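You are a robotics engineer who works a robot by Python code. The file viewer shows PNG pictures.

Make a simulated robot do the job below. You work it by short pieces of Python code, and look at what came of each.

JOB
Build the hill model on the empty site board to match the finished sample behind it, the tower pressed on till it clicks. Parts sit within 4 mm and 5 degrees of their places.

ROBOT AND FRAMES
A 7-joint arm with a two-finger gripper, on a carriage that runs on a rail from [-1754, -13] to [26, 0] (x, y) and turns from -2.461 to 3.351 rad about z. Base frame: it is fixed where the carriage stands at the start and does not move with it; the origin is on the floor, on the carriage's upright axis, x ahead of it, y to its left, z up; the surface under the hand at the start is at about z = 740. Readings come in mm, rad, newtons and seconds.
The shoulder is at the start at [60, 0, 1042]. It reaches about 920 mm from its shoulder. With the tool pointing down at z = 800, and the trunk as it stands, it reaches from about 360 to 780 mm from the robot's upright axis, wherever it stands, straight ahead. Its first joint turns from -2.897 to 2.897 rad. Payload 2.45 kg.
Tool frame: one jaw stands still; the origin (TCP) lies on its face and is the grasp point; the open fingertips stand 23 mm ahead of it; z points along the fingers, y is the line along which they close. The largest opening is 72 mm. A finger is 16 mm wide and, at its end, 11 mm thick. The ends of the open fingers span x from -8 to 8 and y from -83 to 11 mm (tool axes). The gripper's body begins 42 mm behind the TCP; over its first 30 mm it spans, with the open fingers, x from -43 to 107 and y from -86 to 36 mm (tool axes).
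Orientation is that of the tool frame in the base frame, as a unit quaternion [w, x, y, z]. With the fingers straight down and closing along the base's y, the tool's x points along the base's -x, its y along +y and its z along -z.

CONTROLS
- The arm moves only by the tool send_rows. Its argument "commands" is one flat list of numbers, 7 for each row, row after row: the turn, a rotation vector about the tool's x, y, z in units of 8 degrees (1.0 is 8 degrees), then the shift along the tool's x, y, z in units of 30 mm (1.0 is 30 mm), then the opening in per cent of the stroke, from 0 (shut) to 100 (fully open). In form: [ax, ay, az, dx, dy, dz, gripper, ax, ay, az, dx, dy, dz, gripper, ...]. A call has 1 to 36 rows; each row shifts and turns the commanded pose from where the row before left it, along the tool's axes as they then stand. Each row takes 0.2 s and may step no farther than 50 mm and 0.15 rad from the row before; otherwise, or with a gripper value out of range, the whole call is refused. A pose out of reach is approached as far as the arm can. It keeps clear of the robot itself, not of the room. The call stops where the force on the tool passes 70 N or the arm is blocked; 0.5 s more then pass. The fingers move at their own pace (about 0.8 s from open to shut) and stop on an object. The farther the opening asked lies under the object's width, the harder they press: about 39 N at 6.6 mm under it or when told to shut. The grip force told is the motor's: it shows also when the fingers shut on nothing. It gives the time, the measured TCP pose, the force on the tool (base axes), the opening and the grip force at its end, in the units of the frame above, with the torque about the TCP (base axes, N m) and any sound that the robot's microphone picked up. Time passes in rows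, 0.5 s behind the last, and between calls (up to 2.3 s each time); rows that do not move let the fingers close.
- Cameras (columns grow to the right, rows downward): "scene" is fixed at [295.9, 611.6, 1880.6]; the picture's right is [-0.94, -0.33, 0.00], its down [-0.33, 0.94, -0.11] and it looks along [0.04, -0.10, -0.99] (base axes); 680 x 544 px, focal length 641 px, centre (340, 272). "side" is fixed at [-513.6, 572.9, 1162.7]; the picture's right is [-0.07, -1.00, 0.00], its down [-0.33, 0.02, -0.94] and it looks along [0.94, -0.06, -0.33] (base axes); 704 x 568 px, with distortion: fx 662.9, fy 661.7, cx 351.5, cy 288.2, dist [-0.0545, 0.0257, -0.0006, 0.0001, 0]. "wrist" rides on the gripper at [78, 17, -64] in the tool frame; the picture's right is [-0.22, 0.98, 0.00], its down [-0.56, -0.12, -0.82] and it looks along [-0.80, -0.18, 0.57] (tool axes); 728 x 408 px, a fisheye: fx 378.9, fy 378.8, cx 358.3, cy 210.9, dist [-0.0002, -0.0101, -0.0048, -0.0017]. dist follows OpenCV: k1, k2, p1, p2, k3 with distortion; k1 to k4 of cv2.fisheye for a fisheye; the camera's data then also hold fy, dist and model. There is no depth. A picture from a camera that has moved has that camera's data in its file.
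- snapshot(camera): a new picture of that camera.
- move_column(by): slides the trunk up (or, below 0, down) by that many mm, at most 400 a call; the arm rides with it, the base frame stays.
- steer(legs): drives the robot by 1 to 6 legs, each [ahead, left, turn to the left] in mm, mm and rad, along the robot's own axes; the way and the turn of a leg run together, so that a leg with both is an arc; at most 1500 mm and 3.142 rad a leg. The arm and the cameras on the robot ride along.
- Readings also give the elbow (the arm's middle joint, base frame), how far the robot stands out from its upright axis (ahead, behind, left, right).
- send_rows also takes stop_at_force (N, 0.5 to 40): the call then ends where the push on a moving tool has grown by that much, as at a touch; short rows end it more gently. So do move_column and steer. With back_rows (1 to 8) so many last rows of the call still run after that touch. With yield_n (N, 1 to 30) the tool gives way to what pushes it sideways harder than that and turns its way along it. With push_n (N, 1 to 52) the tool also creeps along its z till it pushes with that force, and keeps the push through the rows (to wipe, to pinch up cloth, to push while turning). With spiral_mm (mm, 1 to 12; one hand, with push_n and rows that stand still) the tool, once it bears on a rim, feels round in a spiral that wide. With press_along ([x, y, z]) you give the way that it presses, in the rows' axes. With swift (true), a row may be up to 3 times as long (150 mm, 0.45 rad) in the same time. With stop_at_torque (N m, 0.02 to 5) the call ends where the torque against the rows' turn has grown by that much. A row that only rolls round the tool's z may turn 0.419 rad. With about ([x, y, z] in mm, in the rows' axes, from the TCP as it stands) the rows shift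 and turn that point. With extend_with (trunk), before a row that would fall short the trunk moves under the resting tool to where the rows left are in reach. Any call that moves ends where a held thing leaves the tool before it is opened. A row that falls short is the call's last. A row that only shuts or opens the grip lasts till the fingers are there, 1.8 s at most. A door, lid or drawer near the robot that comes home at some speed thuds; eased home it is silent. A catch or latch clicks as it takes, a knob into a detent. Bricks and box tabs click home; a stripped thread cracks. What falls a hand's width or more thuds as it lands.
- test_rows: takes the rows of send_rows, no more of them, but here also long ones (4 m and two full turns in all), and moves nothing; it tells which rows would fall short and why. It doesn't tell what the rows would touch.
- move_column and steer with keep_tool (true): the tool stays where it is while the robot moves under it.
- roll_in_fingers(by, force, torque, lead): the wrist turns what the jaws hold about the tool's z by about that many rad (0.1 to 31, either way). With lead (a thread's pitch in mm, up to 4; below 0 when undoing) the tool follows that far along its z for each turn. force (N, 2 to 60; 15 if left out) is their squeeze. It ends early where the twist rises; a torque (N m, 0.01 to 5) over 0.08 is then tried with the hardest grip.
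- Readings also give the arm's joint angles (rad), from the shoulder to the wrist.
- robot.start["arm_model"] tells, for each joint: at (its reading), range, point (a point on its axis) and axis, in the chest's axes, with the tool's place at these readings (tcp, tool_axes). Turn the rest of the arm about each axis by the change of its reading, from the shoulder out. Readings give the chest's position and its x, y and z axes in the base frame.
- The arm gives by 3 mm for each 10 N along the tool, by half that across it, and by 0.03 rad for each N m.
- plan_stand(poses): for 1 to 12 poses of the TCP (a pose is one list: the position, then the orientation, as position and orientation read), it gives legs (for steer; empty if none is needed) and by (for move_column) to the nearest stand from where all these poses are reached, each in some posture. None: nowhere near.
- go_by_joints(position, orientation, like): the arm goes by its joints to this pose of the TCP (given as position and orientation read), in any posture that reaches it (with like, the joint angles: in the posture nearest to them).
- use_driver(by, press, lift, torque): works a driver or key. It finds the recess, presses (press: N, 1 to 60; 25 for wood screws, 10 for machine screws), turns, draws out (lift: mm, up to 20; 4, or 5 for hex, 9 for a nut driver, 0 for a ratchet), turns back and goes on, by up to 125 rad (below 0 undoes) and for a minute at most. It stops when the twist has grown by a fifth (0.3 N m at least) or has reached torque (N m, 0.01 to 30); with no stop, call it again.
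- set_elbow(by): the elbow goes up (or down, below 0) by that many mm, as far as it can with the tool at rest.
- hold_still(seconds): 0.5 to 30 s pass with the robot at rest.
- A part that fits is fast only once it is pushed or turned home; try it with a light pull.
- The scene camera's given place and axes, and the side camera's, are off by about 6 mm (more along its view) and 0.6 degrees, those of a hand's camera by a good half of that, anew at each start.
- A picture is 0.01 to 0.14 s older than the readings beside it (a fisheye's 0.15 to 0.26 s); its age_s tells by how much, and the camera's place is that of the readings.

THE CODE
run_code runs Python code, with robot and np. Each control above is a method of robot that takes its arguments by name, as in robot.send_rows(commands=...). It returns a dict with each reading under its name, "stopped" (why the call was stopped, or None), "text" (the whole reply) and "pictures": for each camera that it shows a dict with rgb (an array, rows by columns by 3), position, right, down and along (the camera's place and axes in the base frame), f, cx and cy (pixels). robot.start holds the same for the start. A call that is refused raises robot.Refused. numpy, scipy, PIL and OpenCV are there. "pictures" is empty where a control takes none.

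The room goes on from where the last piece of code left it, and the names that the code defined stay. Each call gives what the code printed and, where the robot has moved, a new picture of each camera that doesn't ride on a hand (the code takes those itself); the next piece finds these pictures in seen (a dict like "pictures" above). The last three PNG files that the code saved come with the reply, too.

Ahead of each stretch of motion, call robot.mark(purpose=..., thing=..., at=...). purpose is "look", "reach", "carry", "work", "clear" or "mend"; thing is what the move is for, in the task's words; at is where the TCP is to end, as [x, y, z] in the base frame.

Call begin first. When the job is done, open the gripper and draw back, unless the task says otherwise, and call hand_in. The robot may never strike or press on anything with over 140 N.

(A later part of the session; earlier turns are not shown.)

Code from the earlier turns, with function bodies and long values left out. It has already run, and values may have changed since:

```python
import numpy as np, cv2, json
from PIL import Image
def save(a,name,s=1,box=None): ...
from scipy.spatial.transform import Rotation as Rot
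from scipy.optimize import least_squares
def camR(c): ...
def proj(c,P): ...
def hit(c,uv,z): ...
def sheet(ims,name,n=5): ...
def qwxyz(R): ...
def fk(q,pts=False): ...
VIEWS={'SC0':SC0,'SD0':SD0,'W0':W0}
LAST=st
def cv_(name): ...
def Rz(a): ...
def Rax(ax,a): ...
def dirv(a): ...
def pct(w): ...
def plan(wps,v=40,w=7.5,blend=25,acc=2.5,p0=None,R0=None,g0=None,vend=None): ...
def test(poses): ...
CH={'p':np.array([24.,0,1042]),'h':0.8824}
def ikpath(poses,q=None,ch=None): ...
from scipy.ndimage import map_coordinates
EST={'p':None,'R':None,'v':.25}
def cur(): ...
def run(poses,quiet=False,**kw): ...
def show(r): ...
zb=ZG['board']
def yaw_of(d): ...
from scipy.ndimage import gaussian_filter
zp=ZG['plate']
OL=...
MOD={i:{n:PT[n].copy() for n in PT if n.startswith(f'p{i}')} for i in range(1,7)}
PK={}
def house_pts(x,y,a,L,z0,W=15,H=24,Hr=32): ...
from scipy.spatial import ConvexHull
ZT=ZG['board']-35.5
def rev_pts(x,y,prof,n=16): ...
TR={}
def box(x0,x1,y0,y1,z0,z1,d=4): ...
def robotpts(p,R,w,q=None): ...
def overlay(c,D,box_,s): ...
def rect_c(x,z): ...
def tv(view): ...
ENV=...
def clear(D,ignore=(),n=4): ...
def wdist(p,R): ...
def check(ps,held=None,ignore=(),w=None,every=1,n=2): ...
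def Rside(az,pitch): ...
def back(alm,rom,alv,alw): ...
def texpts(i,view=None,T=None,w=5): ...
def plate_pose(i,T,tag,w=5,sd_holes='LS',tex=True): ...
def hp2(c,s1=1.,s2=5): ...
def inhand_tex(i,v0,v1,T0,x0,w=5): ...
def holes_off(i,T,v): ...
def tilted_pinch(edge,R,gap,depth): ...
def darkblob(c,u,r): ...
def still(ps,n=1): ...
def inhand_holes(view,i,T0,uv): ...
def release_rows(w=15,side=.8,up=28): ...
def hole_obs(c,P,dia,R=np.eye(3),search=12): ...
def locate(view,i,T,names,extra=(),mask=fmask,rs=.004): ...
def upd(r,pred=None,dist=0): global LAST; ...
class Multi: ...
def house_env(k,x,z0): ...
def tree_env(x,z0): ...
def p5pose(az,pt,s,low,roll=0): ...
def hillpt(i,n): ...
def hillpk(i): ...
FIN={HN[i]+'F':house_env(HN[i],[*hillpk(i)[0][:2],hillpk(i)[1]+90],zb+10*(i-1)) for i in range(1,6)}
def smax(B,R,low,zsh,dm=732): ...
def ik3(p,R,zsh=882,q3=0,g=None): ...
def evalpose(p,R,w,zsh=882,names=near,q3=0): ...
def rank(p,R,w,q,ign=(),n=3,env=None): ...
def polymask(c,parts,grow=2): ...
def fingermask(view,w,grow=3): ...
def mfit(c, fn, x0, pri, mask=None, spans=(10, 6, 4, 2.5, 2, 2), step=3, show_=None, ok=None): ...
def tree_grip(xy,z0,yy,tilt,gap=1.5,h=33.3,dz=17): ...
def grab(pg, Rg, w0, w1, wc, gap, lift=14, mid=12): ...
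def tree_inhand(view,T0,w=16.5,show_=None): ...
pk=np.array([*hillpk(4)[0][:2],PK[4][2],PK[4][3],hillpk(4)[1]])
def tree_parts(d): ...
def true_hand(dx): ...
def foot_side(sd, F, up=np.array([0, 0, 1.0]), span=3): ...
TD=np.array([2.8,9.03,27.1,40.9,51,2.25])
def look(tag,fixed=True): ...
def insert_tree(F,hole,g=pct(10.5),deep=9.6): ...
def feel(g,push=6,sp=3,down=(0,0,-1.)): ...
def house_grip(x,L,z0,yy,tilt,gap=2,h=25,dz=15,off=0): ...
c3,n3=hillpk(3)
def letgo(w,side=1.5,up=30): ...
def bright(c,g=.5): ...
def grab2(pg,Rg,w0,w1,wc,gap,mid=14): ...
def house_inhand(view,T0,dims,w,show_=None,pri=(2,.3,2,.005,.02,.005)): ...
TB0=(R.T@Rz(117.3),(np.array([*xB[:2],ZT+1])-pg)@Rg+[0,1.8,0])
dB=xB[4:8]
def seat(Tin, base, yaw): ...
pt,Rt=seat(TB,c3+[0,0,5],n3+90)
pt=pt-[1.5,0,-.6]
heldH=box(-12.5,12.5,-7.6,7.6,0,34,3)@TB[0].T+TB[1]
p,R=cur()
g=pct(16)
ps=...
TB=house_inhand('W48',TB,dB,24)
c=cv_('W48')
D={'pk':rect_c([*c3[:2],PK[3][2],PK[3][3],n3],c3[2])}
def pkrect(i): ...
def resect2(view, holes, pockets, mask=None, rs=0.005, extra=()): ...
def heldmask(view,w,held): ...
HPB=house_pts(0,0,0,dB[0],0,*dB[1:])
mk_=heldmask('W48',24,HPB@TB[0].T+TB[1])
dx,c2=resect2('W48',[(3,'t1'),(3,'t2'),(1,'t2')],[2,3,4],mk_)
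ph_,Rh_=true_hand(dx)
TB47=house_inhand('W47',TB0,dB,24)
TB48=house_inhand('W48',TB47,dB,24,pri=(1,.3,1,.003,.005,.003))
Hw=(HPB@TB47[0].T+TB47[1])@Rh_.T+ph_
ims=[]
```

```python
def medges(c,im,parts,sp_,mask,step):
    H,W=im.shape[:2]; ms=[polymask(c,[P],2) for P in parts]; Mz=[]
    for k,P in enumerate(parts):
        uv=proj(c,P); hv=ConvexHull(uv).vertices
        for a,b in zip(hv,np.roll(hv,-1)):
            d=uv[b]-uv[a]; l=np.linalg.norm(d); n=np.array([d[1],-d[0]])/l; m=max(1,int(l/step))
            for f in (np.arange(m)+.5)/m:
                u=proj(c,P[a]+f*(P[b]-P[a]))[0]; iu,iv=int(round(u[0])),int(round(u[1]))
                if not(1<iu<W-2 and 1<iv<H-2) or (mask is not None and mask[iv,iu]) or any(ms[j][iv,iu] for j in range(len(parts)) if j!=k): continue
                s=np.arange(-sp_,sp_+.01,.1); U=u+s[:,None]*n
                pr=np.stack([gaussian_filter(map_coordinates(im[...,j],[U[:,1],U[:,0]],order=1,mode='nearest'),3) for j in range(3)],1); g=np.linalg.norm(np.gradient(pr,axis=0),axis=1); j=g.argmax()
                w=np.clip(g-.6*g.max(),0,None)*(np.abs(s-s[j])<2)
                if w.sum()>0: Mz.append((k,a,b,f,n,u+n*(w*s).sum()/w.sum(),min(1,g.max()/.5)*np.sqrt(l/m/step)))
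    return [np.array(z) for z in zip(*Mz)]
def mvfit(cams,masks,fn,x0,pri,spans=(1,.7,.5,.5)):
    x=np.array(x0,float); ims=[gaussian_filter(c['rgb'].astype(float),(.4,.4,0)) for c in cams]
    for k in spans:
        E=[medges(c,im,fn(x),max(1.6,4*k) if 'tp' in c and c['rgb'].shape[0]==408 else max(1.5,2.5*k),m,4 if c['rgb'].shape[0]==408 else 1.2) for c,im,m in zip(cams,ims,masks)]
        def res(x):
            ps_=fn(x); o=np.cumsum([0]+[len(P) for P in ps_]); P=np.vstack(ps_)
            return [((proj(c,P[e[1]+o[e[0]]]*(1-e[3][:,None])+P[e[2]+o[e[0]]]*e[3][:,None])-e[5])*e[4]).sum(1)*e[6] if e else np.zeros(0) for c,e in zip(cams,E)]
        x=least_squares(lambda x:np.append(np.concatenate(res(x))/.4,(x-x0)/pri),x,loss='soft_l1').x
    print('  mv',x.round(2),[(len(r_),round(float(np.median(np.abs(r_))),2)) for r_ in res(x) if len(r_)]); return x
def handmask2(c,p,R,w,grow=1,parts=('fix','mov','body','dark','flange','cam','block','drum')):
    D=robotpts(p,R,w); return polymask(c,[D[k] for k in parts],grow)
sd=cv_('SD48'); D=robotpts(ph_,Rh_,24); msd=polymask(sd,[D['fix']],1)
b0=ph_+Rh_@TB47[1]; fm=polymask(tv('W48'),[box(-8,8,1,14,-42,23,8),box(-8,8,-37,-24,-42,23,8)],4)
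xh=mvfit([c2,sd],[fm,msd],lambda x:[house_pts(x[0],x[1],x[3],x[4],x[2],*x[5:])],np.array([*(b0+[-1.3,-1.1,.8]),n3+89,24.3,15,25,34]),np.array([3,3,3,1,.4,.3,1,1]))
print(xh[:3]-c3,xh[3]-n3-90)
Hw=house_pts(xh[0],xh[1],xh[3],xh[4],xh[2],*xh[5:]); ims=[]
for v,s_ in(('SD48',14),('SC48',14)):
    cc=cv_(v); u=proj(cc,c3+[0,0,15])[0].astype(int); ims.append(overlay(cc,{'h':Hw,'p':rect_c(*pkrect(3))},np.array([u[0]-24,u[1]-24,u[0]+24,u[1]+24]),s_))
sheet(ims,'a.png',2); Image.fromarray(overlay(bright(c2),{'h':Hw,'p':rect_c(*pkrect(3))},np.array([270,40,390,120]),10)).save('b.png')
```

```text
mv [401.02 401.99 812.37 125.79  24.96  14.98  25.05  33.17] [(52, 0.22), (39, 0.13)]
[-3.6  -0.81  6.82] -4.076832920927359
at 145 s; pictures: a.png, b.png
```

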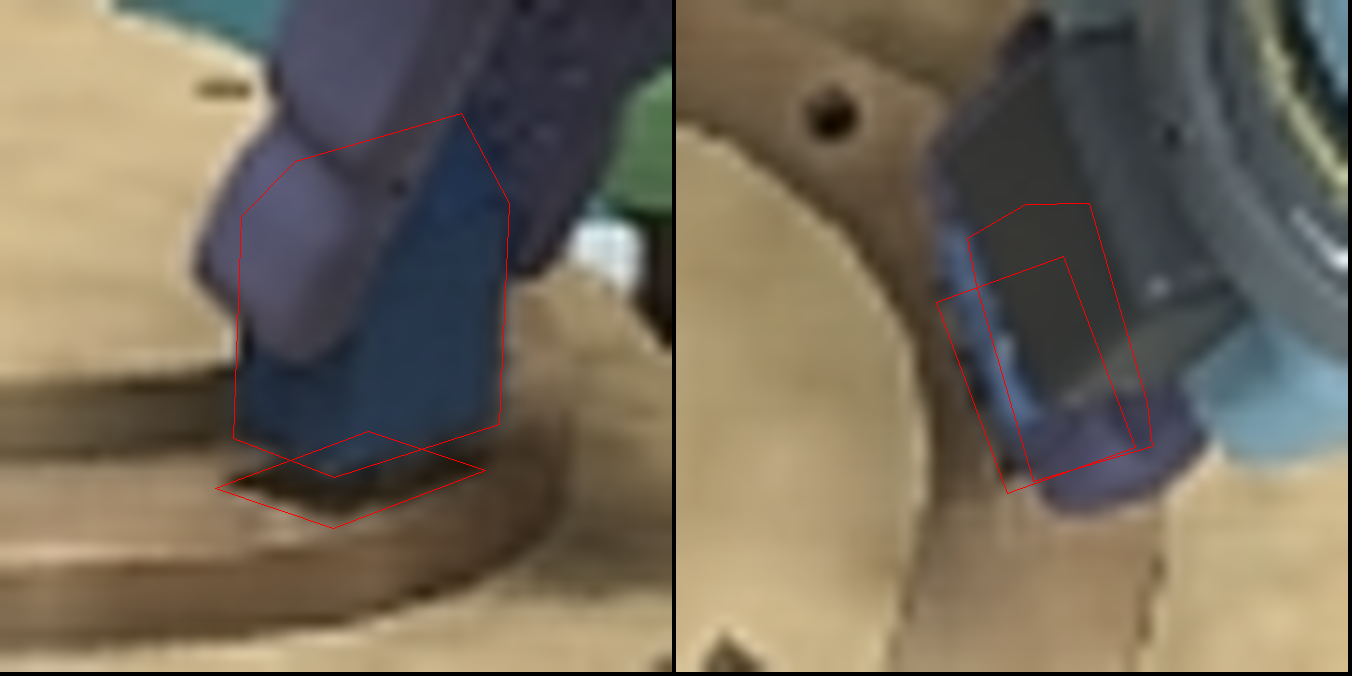

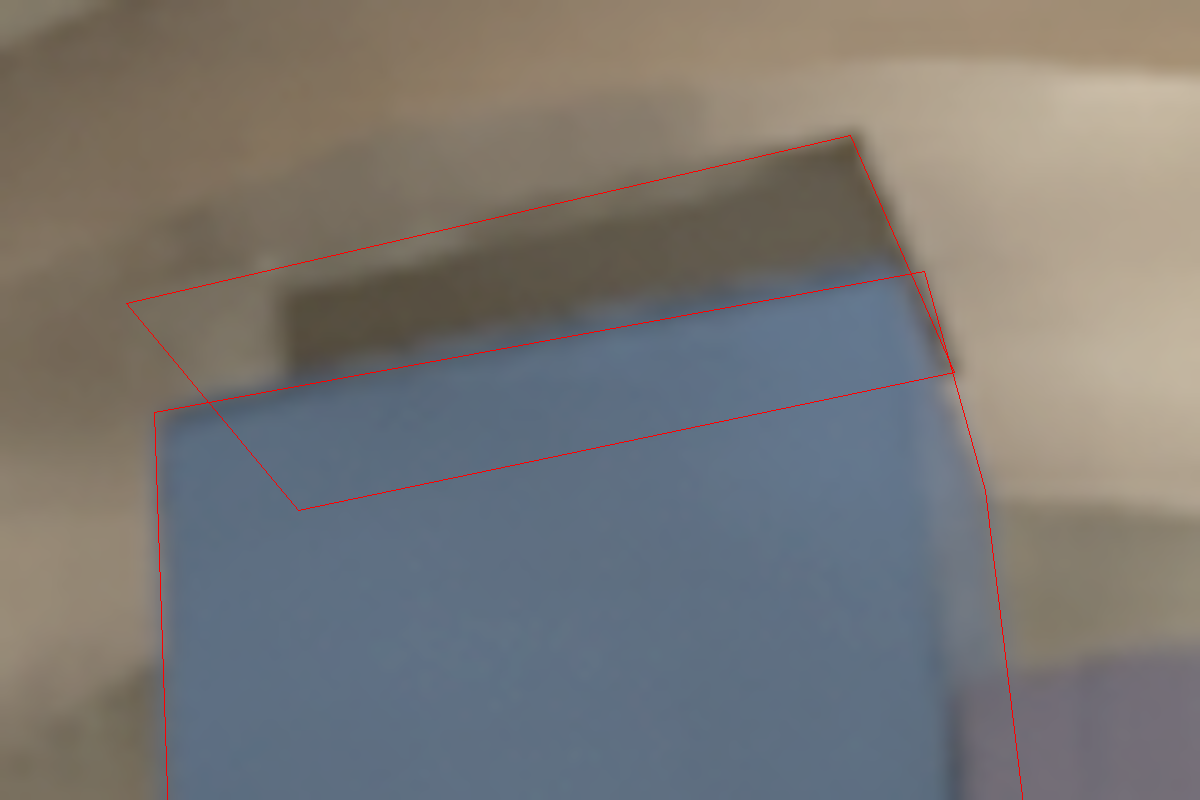

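```python
def lower_in(off,dyaw,base_tool,g,thing,deep=9.6,force=4,zone=2.2):
    # off: where the held thing's base is now, from the middle of the opening's top
    p,R=cur(); Q=Rz(dyaw); b=p+R@base_tool; R2=Q@R; p0=b-np.array(off)-R2@base_tool
    robot.mark(purpose='carry',thing=thing,at=(p0-[0,0,deep]).tolist()); h=off[2]; ps=[]
    if h>zone+1: ps=[(p+(p0-p)*[.75,.75,0]-[0,0,(h-zone)*.4],Rz(dyaw*.75)@R,g),(p0+[0,0,zone],R2,g)]
    else: ps=[(p0+[0,0,max(h,1)],R2,g)]*2
    z0=ps[-1][0][2]-p0[2]; zs=list(np.arange(z0-1.3,-3,-1.3)); zs+=list(np.linspace(zs[-1],-deep,4)[1:])
    ps+=[(p0+[0,0,z],R2,g) for z in zs]; r=run(ps,stop_at_force=force); print('   short by',r['position'][2]-ps[-1][0][2]); return r
r=lower_in([-3.45,-.43,6.1],1.1,TB47[1],pct(16),'blue house'); look(49)
c=cv_('W49'); Image.fromarray(overlay(bright(c),{'p':rect_c(*pkrect(3))},np.array([270,40,390,120]),10)).save('b.png')
```

```text
t 146.3 p [392.8 406.6 844.4] z_ax [0.321, 0.278, -0.905] y_yaw 130.92 F [0.4, -1.0, 1.1] T [0.0, -0.04, -0.03] w 24.0 g 31.9 stop stopped in row 5: the force on the tool changed by as much as was asked; the commanded pose now lies on the row's line, as far along as the tool got
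   q [-0.033, 0.382, -0.086, 2.115, -0.168, 0.241, 0.169] chest z 882.7 {'stopped in row 5': "the force on the tool changed by as much as was asked; the commanded pose now lies on the row's line, as far along as the tool got"}
   rows 9 err [0.98 0.56 9.59] [-0.01  0.03  0.15]
   short by 9.59206323117121
at 147 s; pictures: scene, side, b.png
```

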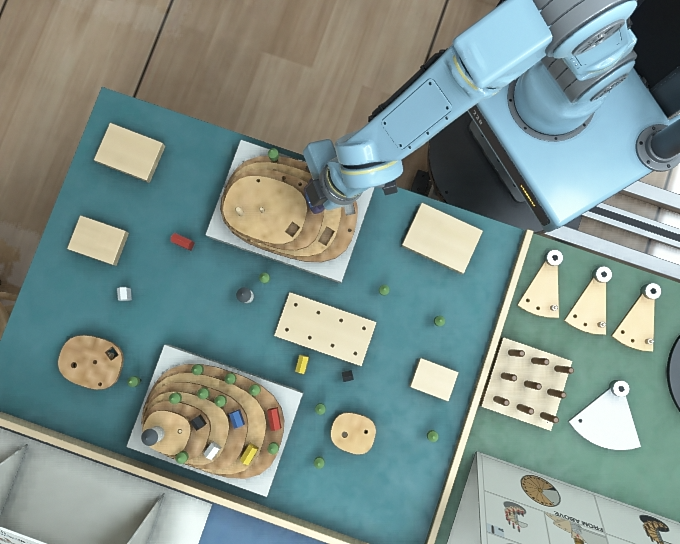

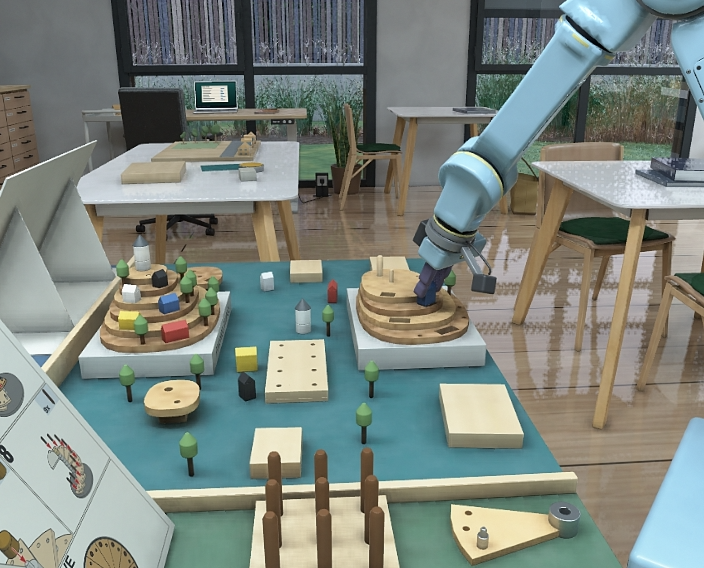

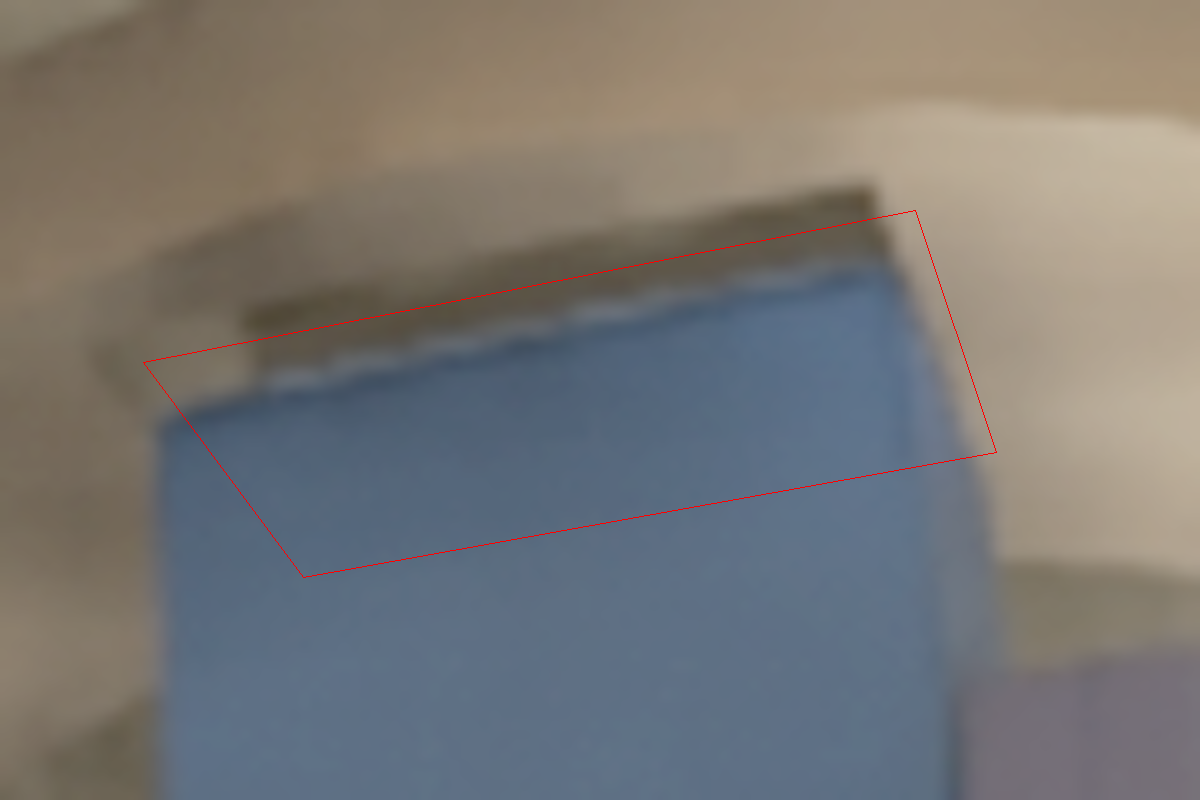

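```python
print('before',ph_)
dx,c2=resect2('W49',[(3,'t1'),(3,'t2'),(1,'t2')],[2,3,4],mk_); ph2,Rh2=true_hand(dx); print('now',ph2,ph2-ph_)
print('base',ph2+Rh2@TB47[1]-c3,'yaw',yaw_of(Rh2@TB47[0][:,0])-n3-90)
Hw=(HPB@TB47[0].T+TB47[1])@Rh2.T+ph2; ims=[]; D=robotpts(ph2,Rh2,24)
for v,s_ in(('SD49',14),('SC49',14)):
    cc=cv_(v); u=proj(cc,c3+[0,0,15])[0].astype(int); ims.append(overlay(cc,{'h':Hw,'f':box(-8,8,0,11,8,23)@Rh2.T+ph2},np.array([u[0]-24,u[1]-24,u[0]+24,u[1]+24]),s_))
sheet(ims,'a.png',2)
print('near corners on the plate top',[((hit(c2,u,c3[2])-c3)@Rz(n3)).round(1) for u in([285.5,81.8],[358.3,65.3],[279,74],[357,57.8])])
save(bright(VIEWS['W46'])['rgb'],'b.png',10,(275,20,375,80))
```

```text
before [388.96 406.93 849.99]
  hand off [0.06 2.02 0.55] [-0.05  0.19 -1.3 ] holes [0.3, 0.0, -0.3, -0.2, -0.3, -0.1] rims 48 med 0.24
now [392.86 408.62 844.95] [ 3.9   1.69 -5.04]
base [2.36 2.23 0.19] yaw -0.18622736918042904
near corners on the plate top [array([[ -2.8, -12.2,   0. ]]), array([[-3.6, 12.7,  0. ]]), array([[ -8.4, -12.3,   0. ]]), array([[-8.1, 13.2,  0. ]])]
at 147 s; pictures: a.png, b.png
```

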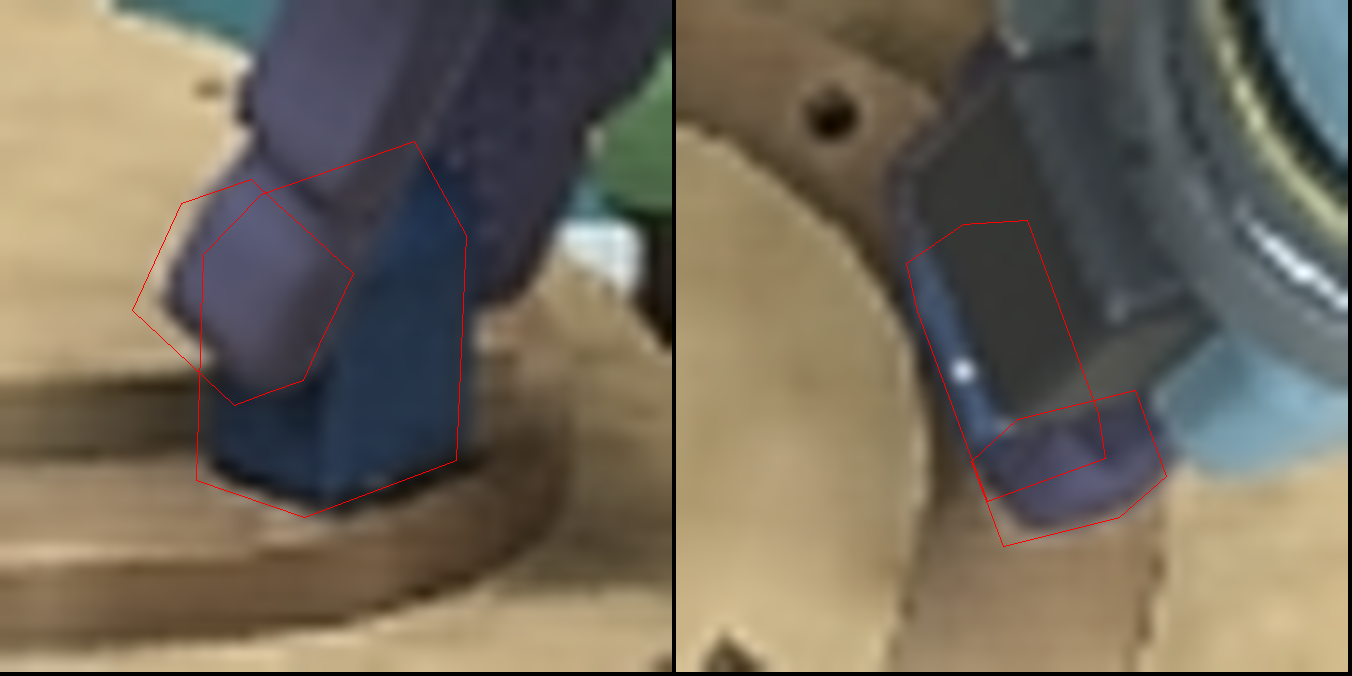

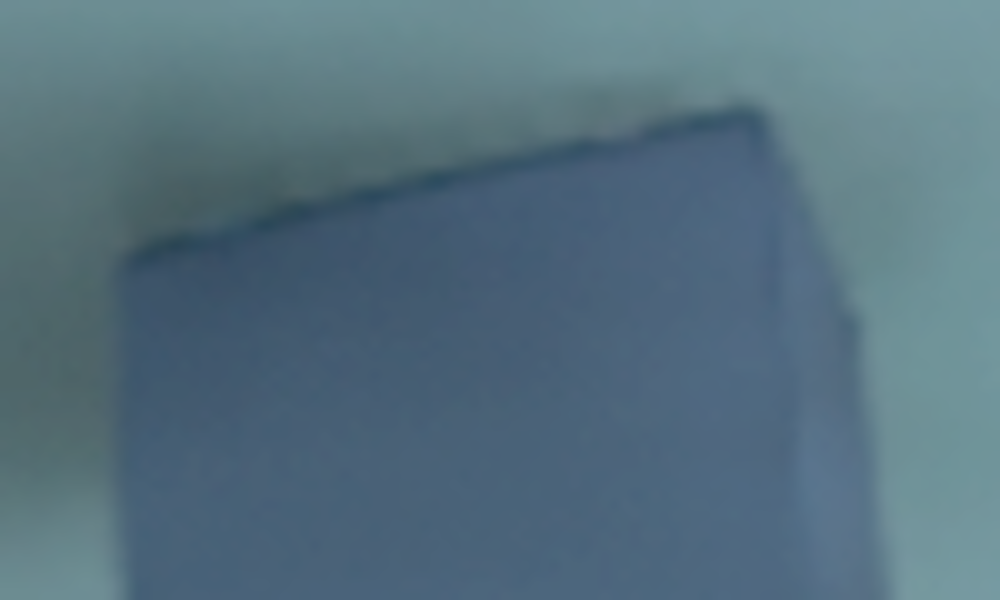

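```python
off=Rz(n3)@[2.1,.2,0]
p,R=cur(); g=pct(16); p0=p-off; robot.mark(purpose='carry',thing='blue house',at=(p0-[0,0,9.6]).tolist())
ps=[(p-off*.6+[0,0,.7],R,g),(p0+[0,0,.5],R,g)]+[(p0-[0,0,z],R,g) for z in(.7,2,3.5,5.5,7.7,9.6)]
r=run(ps,stop_at_force=4); look(50)
c=cv_('W50'); save(bright(c)['rgb'],'b.png',10,(270,40,390,120))
```

```text
t 148.8 p [389.9 405.4 835.5] z_ax [0.321, 0.278, -0.905] y_yaw 130.92 F [0.6, 0.0, 0.3] T [-0.03, 0.0, 0.04] w 24.0 g 31.5 stop None
   q [-0.042, 0.396, -0.093, 2.133, -0.161, 0.206, 0.185] chest z 882.7 {}
   rows 8 err [-1.42  0.3   0.7 ] [0. 0. 0.]
at 149 s; pictures: scene, side, b.png
```

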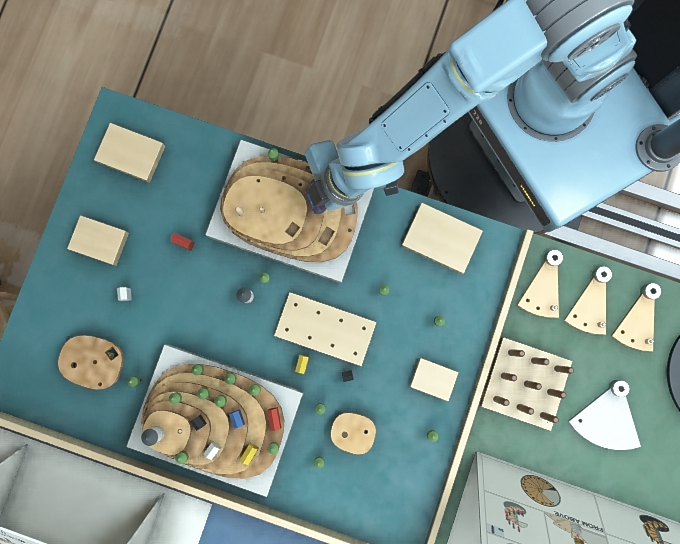

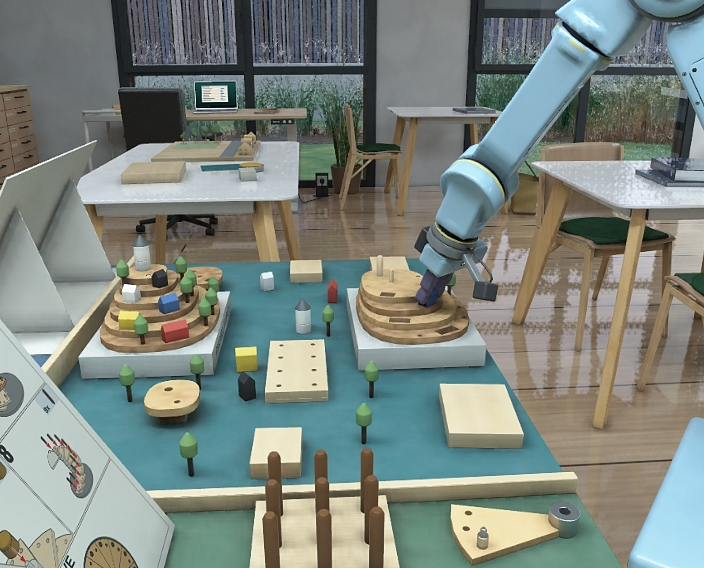

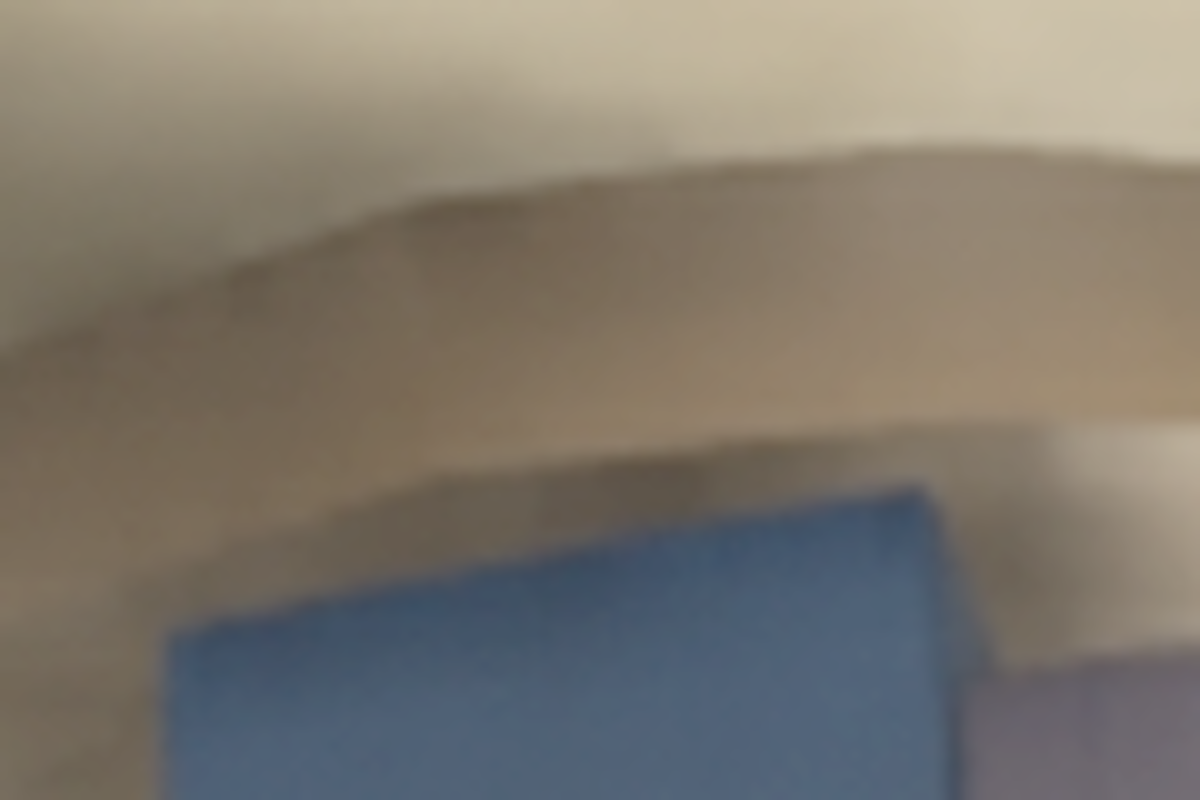

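```python
ENV['blueF']=FIN['blueF']
AZ,PT=58,22; B5=np.array([643.5,745.4,760]); R5=Rside(AZ,PT); s5=smax(B5,R5,1,882); p5=B5+R5[:,2]*(s5-23)+R5[:,1]*(-.1); print(s5,p5)
ph=p5-R5[:,2]*20+[0,0,7]
rel,p1=letgo(32); R=cur()[1]
def Rroll(az,pt,roll): R_=Rside(az,pt); return Rax(R_[:,2],roll)@R_
for roll in(90,-90): print(roll,np.degrees(Rot.from_matrix(Rroll(41,65,roll)@R.T).magnitude()))
wps=[(p1+[-3,-2,28],R,pct(32),14),([430,450,915],Rroll(46,66,75),pct(30)),([540,600,905],Rroll(54,44,30),pct(26)),(ph-R5[:,2]*8+[0,0,45],Rroll(58,26,0),pct(24)),(ph,R5,pct(24),12)]
ps=rel+plan(wps,p0=p1,R0=R,g0=pct(32),blend=[10,40,40,20]); print(len(ps)); check(ps,every=2,n=3)
print(test(ps+[(p5-R5[:,2]*14,R5,pct(24)),(p5,R5,pct(24))]))
```

```text
9.179509064929036 [636.73 734.56 765.27]
90 0.18014773208385132
-90 179.92973766686563
25
0 [390. 406. 835.] d 427 [-0.05  0.4  -0.1   2.13 -0.16  0.21  0.19  0.  ] [(-0.6, 'fix', 'blueF'), (4.9, 'mov', 'blueF'), (5.4, 'fix', 'h3')]
2 [388. 406. 846.] d 429 [-0.05  0.37 -0.1   2.12 -0.17  0.25  0.18  0.  ] [(0.6, 'fix', 'blueF'), (7.2, 'mov', 'blueF'), (15.6, 'mov', 'h4')]
4 [393. 411. 871.] d 444 [-0.02  0.34 -0.06  2.07 -0.2   0.34  0.1   0.  ] [(16.0, 'fix', 'blueF'), (17.5, 'mov', 'blueF'), (34.4, 'mov', 'h4')]
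6 [423. 443. 905.] d 499 [ 0.1   0.38  0.08  1.88 -0.26  0.54 -0.2   0.  ] []
8 [453. 481. 913.] d 533 [ 0.12  0.45  0.12  1.74 -0.33  0.52 -0.37  0.  ] []
10 [482. 521. 910.] d 559 [ 0.14  0.54  0.16  1.63 -0.4   0.43 -0.5   0.  ] []
12 [511. 560. 908.] d 588 [ 0.17  0.64  0.22  1.51 -0.47  0.36 -0.67  0.  ] []
14 [541. 601. 901.] d 619 [ 0.22  0.76  0.31  1.36 -0.55  0.3  -0.85  0.  ] [(44.8, 'cam', 'pinL')]
16 [573. 645. 874.] d 650 [ 0.19  0.91  0.3   1.19 -0.64  0.18 -0.95  0.  ] []
18 [606. 690. 843.] d 688 [ 0.19  1.11  0.39  0.93 -0.76  0.13 -1.13  0.  ] []
20 [622. 712. 821.] d 709 [ 0.21  1.26  0.53  0.75 -0.84  0.13 -1.31  0.  ] [(38.4, 'fix', 'p5'), (42.3, 'fore', 'pinL')]
22 [625. 716. 800.] d 711 [ 0.19  1.3   0.49  0.72 -0.83  0.06 -1.27  0.  ] [(19.2, 'fix', 'p5'), (23.1, 'fore', 'pinL'), (31.2, 'cam', 'white')]
24 [627. 719. 780.] d 713 [ 0.17  1.34  0.43  0.7  -0.8  -0.02 -1.22  0.  ] [(8.5, 'fix', 'p5'), (9.1, 'fore', 'pinL'), (16.7, 'dark', 'sample')]
every row is in reach
at 149 s; pictures: scene, side
```

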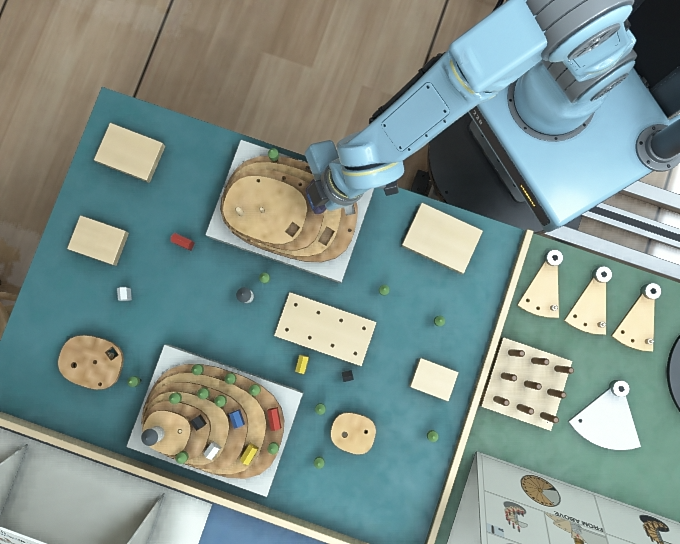

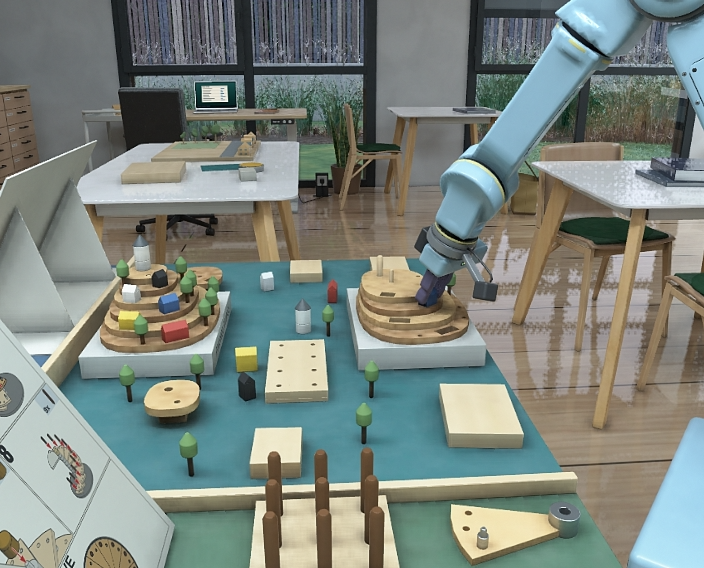

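```python
for q3 in(-.4,-.2,0,.2,.4,.6):
    q,e=ik3(p5,R5,882,q3); print(q3,q.round(2),rank(p5,R5,24,q,('p5','table','b5'),n=4))
def tail(): return [(ph+(p5-R5[:,2]*16-ph)*f,R5,pct(24)) for f in(.5,1)]+[(p5-R5[:,2]*d_,R5,pct(24)) for d_ in(12,8,4,0)]
for name,mid in {'a':[([430,450,915],Rroll(46,66,45)),([520,580,905],Rroll(56,52,0))],'b':[([430,450,915],Rroll(52,66,55)),([520,580,905],Rroll(66,50,0))],'c':[([430,450,915],Rroll(36,62,55)),([520,580,905],Rroll(46,50,0))],'d':[([420,440,915],Rroll(41,55,55)),([520,580,905],Rroll(56,38,0))],'e':[([420,440,915],Rroll(41,55,80)),([520,580,905],Rroll(58,30,50))]}.items():
    wps=[(p1+[-3,-2,28],R,pct(32),14),(*mid[0],pct(30)),(*mid[1],pct(26)),(ph-R5[:,2]*8+[0,0,45],Rroll(58,26,0),pct(24)),(ph,R5,pct(24),12)]
    ps=rel+plan(wps,p0=p1,R0=R,g0=pct(32),blend=[10,40,40,20]); Q=ikpath(ps+tail()); print(name,len(ps),Q[len(ps)-1].round(2),Q[-1].round(2),rank(p5,R5,24,Q[-1,:7],('p5','table','b5','sample'),n=2))
```

```text
-0.4 [-0.02  1.49 -0.4   0.37  1.37  0.31 -2.77] [(4.9, 'dark', 'sample'), (6.5, 'fore', 'h4'), (9.6, 'cam', 'white'), (14.0, 'fore', 'blueF')]
-0.2 [ 0.01  1.48 -0.2   0.37  1.15  0.27 -2.72] [(4.9, 'dark', 'sample'), (6.9, 'fore', 'h4'), (9.6, 'cam', 'white'), (13.8, 'fore', 'blueF')]
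0 [ 0.04  1.47  0.    0.37  0.88  0.22 -2.62] [(4.9, 'dark', 'sample'), (6.2, 'fore', 'h4'), (9.6, 'cam', 'white'), (12.1, 'fore', 'pinS')]
0.2 [ 0.07  1.48  0.2   0.37  0.53  0.19 -2.44] [(4.9, 'dark', 'sample'), (5.0, 'fore', 'h4'), (8.3, 'fore', 'pinS'), (9.3, 'fore', 'pinL')]
0.4 [ 0.1   1.49  0.4   0.37  0.1   0.18 -2.2 ] [(3.3, 'fore', 'h4'), (3.8, 'fore', 'pinS'), (4.7, 'fore', 'pinL'), (4.9, 'dark', 'sample')]
0.6 [ 0.13  1.5   0.6   0.37 -0.36  0.18 -1.94] [(-0.5, 'fore', 'pinS'), (0.8, 'fore', 'h4'), (0.8, 'fore', 'pinL'), (4.9, 'dark', 'sample')]
a 29 [ 0.17  1.34  0.44  0.7  -0.68 -0.02 -1.35  0.  ] [ 0.16  1.53  0.83  0.37 -0.82  0.21 -1.7   0.  ] [(-2.9, 'fore', 'h4'), (-1.2, 'fore', 'pinL')]
b 30 [ 0.17  1.34  0.44  0.7  -0.63 -0.02 -1.4   0.  ] [ 0.16  1.52  0.8   0.37 -0.77  0.2  -1.73  0.  ] [(-2.3, 'fore', 'h4'), (-1.1, 'fore', 'pinL')]
c 27 [ 0.17  1.34  0.43  0.7  -0.78 -0.02 -1.24  0.  ] [ 0.17  1.53  0.89  0.37 -0.93  0.22 -1.66  0.  ] [(-3.8, 'fore', 'h4'), (-1.5, 'fore', 'pinL')]
d 29 [ 0.16  1.33  0.4   0.7  -1.03 -0.03 -0.96  0.  ] [ 0.18  1.55  1.02  0.37 -1.15  0.25 -1.59  0.  ] [(-6.5, 'fore', 'h4'), (-2.4, 'fore', 'blueF')]
e 25 [ 0.13  1.32  0.29  0.7  -1.28 -0.07 -0.59  0.  ] [ 0.19  1.57  1.12  0.37 -1.29  0.27 -1.56  0.  ] [(-8.4, 'fore', 'h4'), (-3.7, 'fore', 'blueF')]
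at 149 s; pictures: none, as the robot has not moved
```

```python
def tippose(tip,R): return np.array(tip)-R[:,2]*23-R[:,1]*1.1
tip5=p5+R5[:,2]*23+R5[:,1]*1.1
def scoop(pt0,az0,back,up):
    Rh=Rside(az0,pt0); return tippose(tip5-dirv(AZ)*back+[0,0,up],Rh),Rh
for pt0,az0,back,up in((30,60,18,9),(33,62,20,9),(30,65,20,9)):
  ph,Rh=scoop(pt0,az0,back,up)
  fin=plan([(tippose(tip5-dirv(AZ)*11+[0,0,3],Rside(AZ+1,26)),Rside(AZ+1,26),pct(24)),(p5,R5,pct(24))],p0=ph,R0=Rh,g0=pct(24),v=4,w=2,blend=4)
  for name,mid in {'a':[([430,450,915],Rroll(46,72,55)),([530,590,900],Rroll(60,62,5))],'b':[([430,450,915],Rroll(55,72,65)),([540,600,900],Rroll(72,55,0))],'c':[([430,450,915],Rroll(41,70,80)),([550,620,890],Rroll(66,52,30))]}.items():
    R2=Rroll(az0+2,pt0+7,0)
    wps=[(p1+[-3,-2,28],R,pct(32),14),(*mid[0],pct(30)),(*mid[1],pct(26)),(ph-dirv(AZ)*18+[0,0,40],R2,pct(24)),(ph,Rh,pct(24),12)]
    ps=rel+plan(wps,p0=p1,R0=R,g0=pct(32),blend=[10,40,40,20]); Q=ikpath(ps+fin); print(pt0,az0,name,len(ps),'dmax %.0f'%max(wdist(a,b) for a,b,_ in ps+fin),Q[len(ps)-1].round(2)[2:7],Q[-1].round(2)[2:7],rank(p5,R5,24,Q[-1,:7],('p5','table','b5','sample'),n=2))
```

```text
30 60 a 28 dmax 732 [ 0.65  0.51 -0.61  0.33 -1.8 ] [ 0.71  0.37 -0.6   0.19 -1.81] [(-1.0, 'fore', 'h4'), (-0.6, 'fore', 'pinL')]
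30 60 b 30 dmax 732 [ 0.65  0.51 -0.62  0.33 -1.8 ] [ 0.71  0.37 -0.6   0.19 -1.81] [(-1.0, 'fore', 'h4'), (-0.6, 'fore', 'pinL')]
30 60 c 26 dmax 732 [ 0.67  0.51 -0.65  0.33 -1.79] [ 0.73  0.37 -0.63  0.19 -1.79] [(-0.9, 'fore', 'h4'), (-0.7, 'fore', 'pinL')]
33 62 a 28 dmax 732 [ 0.71  0.4  -0.6   0.48 -1.97] [ 0.7   0.37 -0.58  0.19 -1.82] [(-1.2, 'fore', 'h4'), (-0.5, 'fore', 'pinL')]
33 62 b 30 dmax 732 [ 0.72  0.4  -0.61  0.48 -1.97] [ 0.71  0.37 -0.59  0.19 -1.81] [(-1.1, 'fore', 'h4'), (-0.5, 'fore', 'pinL')]
33 62 c 26 dmax 732 [ 0.73  0.39 -0.63  0.48 -1.96] [ 0.72  0.37 -0.61  0.19 -1.8 ] [(-0.9, 'fore', 'h4'), (-0.6, 'fore', 'pinL')]
30 65 a 28 dmax 732 [ 0.81  0.46 -0.58  0.4  -2.06] [ 0.7   0.37 -0.57  0.19 -1.83] [(-1.3, 'fore', 'h4'), (-0.4, 'fore', 'pinL')]
30 65 b 30 dmax 732 [ 0.82  0.46 -0.59  0.4  -2.06] [ 0.7   0.37 -0.58  0.19 -1.82] [(-1.2, 'fore', 'h4'), (-0.5, 'fore', 'pinL')]
30 65 c 26 dmax 732 [ 0.83  0.46 -0.62  0.41 -2.05] [ 0.72  0.37 -0.61  0.19 -1.8 ] [(-1.0, 'fore', 'h4'), (-0.6, 'fore', 'pinL')]
at 149 s; pictures: none, as the robot has not moved
```

```python
def toolpose(q,ch=None):
    ch=ch or CH; Rc=Rz(np.degrees(ch['h'])); t,Rt=fk(q); return Rc@t+ch['p'],Rc@Rt
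def jcheck(qa,qb,w,held=None,ignore=(),n=11,k=2):
    for f in np.linspace(0,1,n):
        q=qa+(qb-qa)*f; p_,R_=toolpose(q); D=robotpts(p_,R_,w,q)
        if held is not None: D['held']=held@R_.T+p_
        print('%.1f'%f,p_.round(),R_[:,2].round(2),clear(D,ignore,k))
ph,Rh=scoop(29,59,18,9)
up=rel+plan([(p1+[-3,-2,28],R,pct(30),14),(p1+[8,8,62],Rroll(42,66,84),pct(24),24)],p0=p1,R0=R,g0=pct(32),blend=10); qa=ikpath(up)[-1,:7]
Rpre=Rside(59,33); ppre=ph-dirv(AZ)*14+[0,0,52]; qb,e=ik3(ppre,Rpre,882,-.2); print(qa.round(2),qb.round(2),e,wdist(ppre,Rpre))
jcheck(qa,qb,24)
dn=plan([(ph,Rh,pct(24))],p0=ppre,R0=Rpre,g0=pct(24),v=16)
fin=plan([(tippose(tip5-dirv(AZ)*10+[0,0,3],Rside(AZ+.5,25)),Rside(AZ+.5,25),pct(24)),(p5,R5,pct(24))],p0=ph,R0=Rh,g0=pct(24),v=4,w=2,blend=4)
Q=ikpath(dn+fin,qb)
for (p_,R_,g_),q in list(zip(dn+fin,Q))[::2]+[(fin[-1],Q[-1])]: print(p_.round(),'%.1f'%wdist(p_,R_),q.round(2),rank(p_,R_,24,q[:7],n=4))
```

```text
[ 0.02  0.31 -0.02  2.01 -0.22  0.47 -0.02] [-0.01  1.23 -0.2   0.64  0.72  0.43 -2.42] 5.382273415172935e-05 718.1772657173813
0.0 [398. 414. 897.] [ 0.3   0.27 -0.91] [(42.4, 'fix', 'blueF'), (43.8, 'mov', 'blueF')]
0.1 [431. 451. 897.] [ 0.31  0.32 -0.89] [(42.6, 'mov', 'pinS')]
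0.2 [463. 486. 894.] [ 0.33  0.37 -0.87] [(27.3, 'mov', 'pinL')]
0.3 [494. 520. 890.] [ 0.34  0.41 -0.84] []
0.4 [523. 552. 885.] [ 0.36  0.46 -0.81] [(38.2, 'cam', 'pinL'), (43.8, 'cam', 'pinS')]
0.5 [549. 582. 878.] [ 0.38  0.5  -0.78] [(19.1, 'cam', 'pinL'), (42.7, 'cam', 'pinS')]
0.6 [572. 610. 870.] [ 0.4   0.55 -0.74] [(37.7, 'cam', 'pinL')]
0.7 [591. 637. 861.] [ 0.41  0.59 -0.69] []
0.8 [606. 663. 851.] [ 0.43  0.63 -0.65] []
0.9 [616. 686. 840.] [ 0.43  0.68 -0.6 ] []
1.0 [621. 708. 829.] [ 0.43  0.72 -0.54] []
[621. 709. 825.] 718.4 [-0.01  1.24 -0.19  0.63  0.73  0.42 -2.43  0.  ] [(42.8, 'fix', 'p5'), (45.0, 'block', 'b1'), (45.0, 'block', 'b2'), (45.0, 'block', 'b3')]
[624. 714. 803.] 720.4 [ 0.01  1.28 -0.13  0.61  0.76  0.36 -2.48  0.  ] [(23.7, 'fix', 'p5'), (36.5, 'fix', 'b5'), (39.2, 'cam', 'white'), (41.4, 'fix', 'table')]
[628. 719. 781.] 723.5 [ 0.03  1.34 -0.08  0.56  0.78  0.31 -2.52  0.  ] [(9.0, 'fix', 'p5'), (19.9, 'fix', 'table'), (20.4, 'dark', 'sample'), (20.5, 'mov', 'p5')]
[629. 721. 776.] 724.3 [ 0.03  1.36 -0.06  0.54  0.79  0.29 -2.54  0.  ] [(6.9, 'fix', 'p5'), (15.2, 'fix', 'table'), (16.0, 'dark', 'sample'), (16.0, 'mov', 'p5')]
[631. 725. 771.] 725.5 [ 0.05  1.38  0.03  0.52  0.82  0.23 -2.6   0.  ] [(1.8, 'fix', 'p5'), (9.6, 'dark', 'sample'), (11.2, 'fix', 'table'), (12.7, 'mov', 'p5')]
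[634. 731. 767.] 729.0 [ 0.05  1.43  0.07  0.45  0.83  0.21 -2.63  0.  ] [(0.2, 'fix', 'p5'), (5.3, 'dark', 'sample'), (8.0, 'fix', 'table'), (9.6, 'fix', 'b5')]
[637. 735. 765.] 732.0 [ 0.04  1.47  0.03  0.37  0.83  0.22 -2.59  0.  ] [(-0.1, 'fix', 'p5'), (4.9, 'dark', 'sample'), (6.0, 'fore', 'h4'), (6.4, 'fix', 'table')]
[637. 735. 765.] 732.0 [ 0.04  1.47  0.03  0.37  0.83  0.22 -2.59  0.  ] [(-0.1, 'fix', 'p5'), (4.9, 'dark', 'sample'), (6.0, 'fore', 'h4'), (6.4, 'fix', 'table')]
at 149 s; pictures: none, as the robot has not moved
```

```python
up=rel+plan([(p1+[-3,-2,28],R,pct(32),14),(p1+[10,10,72],Rroll(42,66,84),pct(24),26)],p0=p1,R0=R,g0=pct(32),blend=10)
robot.mark(purpose='clear',thing='blue house',at=up[-1][0].tolist()); r=run(up)
def byjoints(p_,R_,like):
    r=robot.go_by_joints(position=[float(v) for v in p_],orientation=[float(v) for v in qwxyz(R_)],like=[float(v) for v in like]); EST['v']=.6; upd(r,None if r['stopped'] else (p_,R_),300); show(r); print('   err',np.array(r['position'])-p_); return r
robot.mark(purpose='reach',thing='plate 5',at=ppre.tolist()); r=byjoints(ppre,Rpre,qb); print(r['text'][-400:])
```

```text
t 152.1 p [399.6 414.5 909.4] z_ax [0.305, 0.273, -0.913] y_yaw 137.51 F [0.1, -0.4, 0.4] T [0.01, -0.01, 0.02] w 24.2 g 0.0 stop None
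   q [0.021, 0.304, -0.019, 1.986, -0.227, 0.503, -0.042] chest z 882.8 {}
   rows 8 err [-0.01 -1.89  2.24] [ 0.03 -0.16  0.03]
t 156.2 p [621.4 709.  827.8] z_ax [0.43, 0.722, -0.543] y_yaw -120.74 F [-0.9, 0.1, 0.0] T [0.0, 0.0, 0.02] w 24.2 g 0.1 stop None
   q [0.007, 1.236, -0.152, 0.625, 0.651, 0.428, -2.396] chest z 882.8 {}
   err [ 0.63  0.62 -0.95]
0.0]
torque: [0.0, 0.0, 0.02]
width: 24.2
grasp_force: 0.1
joint angles: [0.007, 1.236, -0.152, 0.625, 0.651, 0.428, -2.396]
elbow: [317.3, 350.4, 979.9]
trunk travel left (down, up): [-366.0, 224.0]
robot x, y, heading: [19.2, -2.4, 0.881]
stands out: [967.0, 1367.0, 1604.0, 241.0]
chest position: [23.7, -0.0, 882.8]
chest axes: [[0.635, 0.7725, 0.0], [-0.7725, 0.635, 0.0001], [0.0001, 0.0, 1.0]]
at 156 s; pictures: scene, side
```

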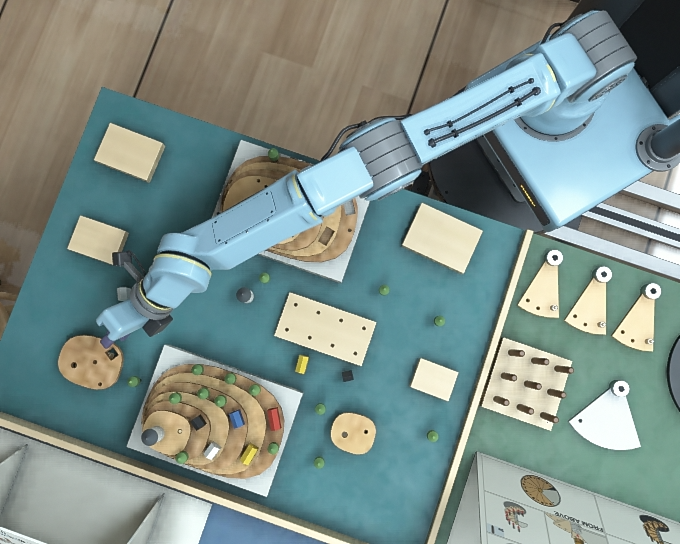

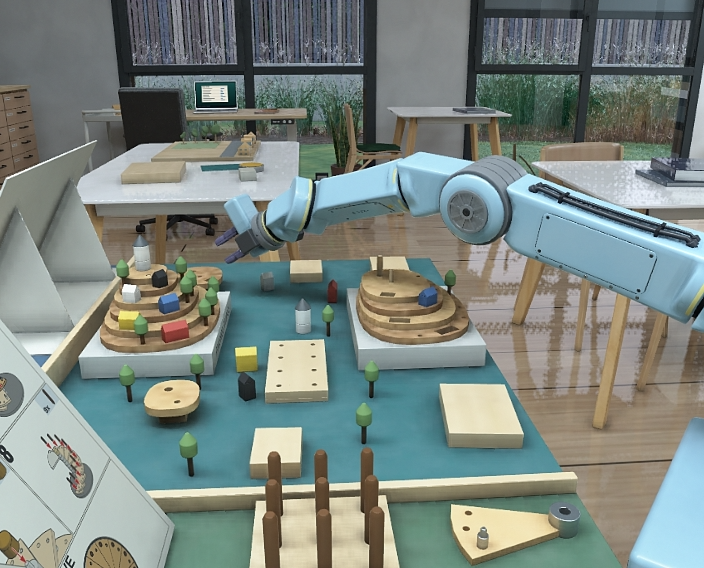

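```python
look(51); c=cv_('W51')
def farD():
    D={'s':np.array([[*p_,z] for p_ in [(565.9,714.9),(540,714.7),(565.5,760)] for z in (ZT,zb)])}
    D['p5']=np.vstack([np.c_[OL[5][:,:2],np.full(len(OL[5]),z)] for z in(760,zp)]); D['pk']=rect_c(PK[5],zp)
    for n,dia in(('L',10.5),('S',7.5),('t',6.3)): D[n]=rev_pts(*MOD[5]['p5'+n][:2],[(dia/2,zp)])
    for k,P_ in enumerate(tree_parts(TD)): D[k]=P_+[*TR['H'][:2],ZT]
    return D
Image.fromarray(overlay(c,farD(),np.array([0,0,728,408]),2)).save('a.png')
p,R=cur(); D=robotpts(p,R,24,np.array(LAST['joint angles']))
Image.fromarray(overlay(cv_('SD51'),D,np.array([200,130,480,310]),5)).save('b.png')
Image.fromarray(overlay(cv_('SC51'),D,np.array([50,190,260,400]),5)).save('c.png')
```

```text
at 157 s; pictures: scene, side, a.png, b.png, c.png
```

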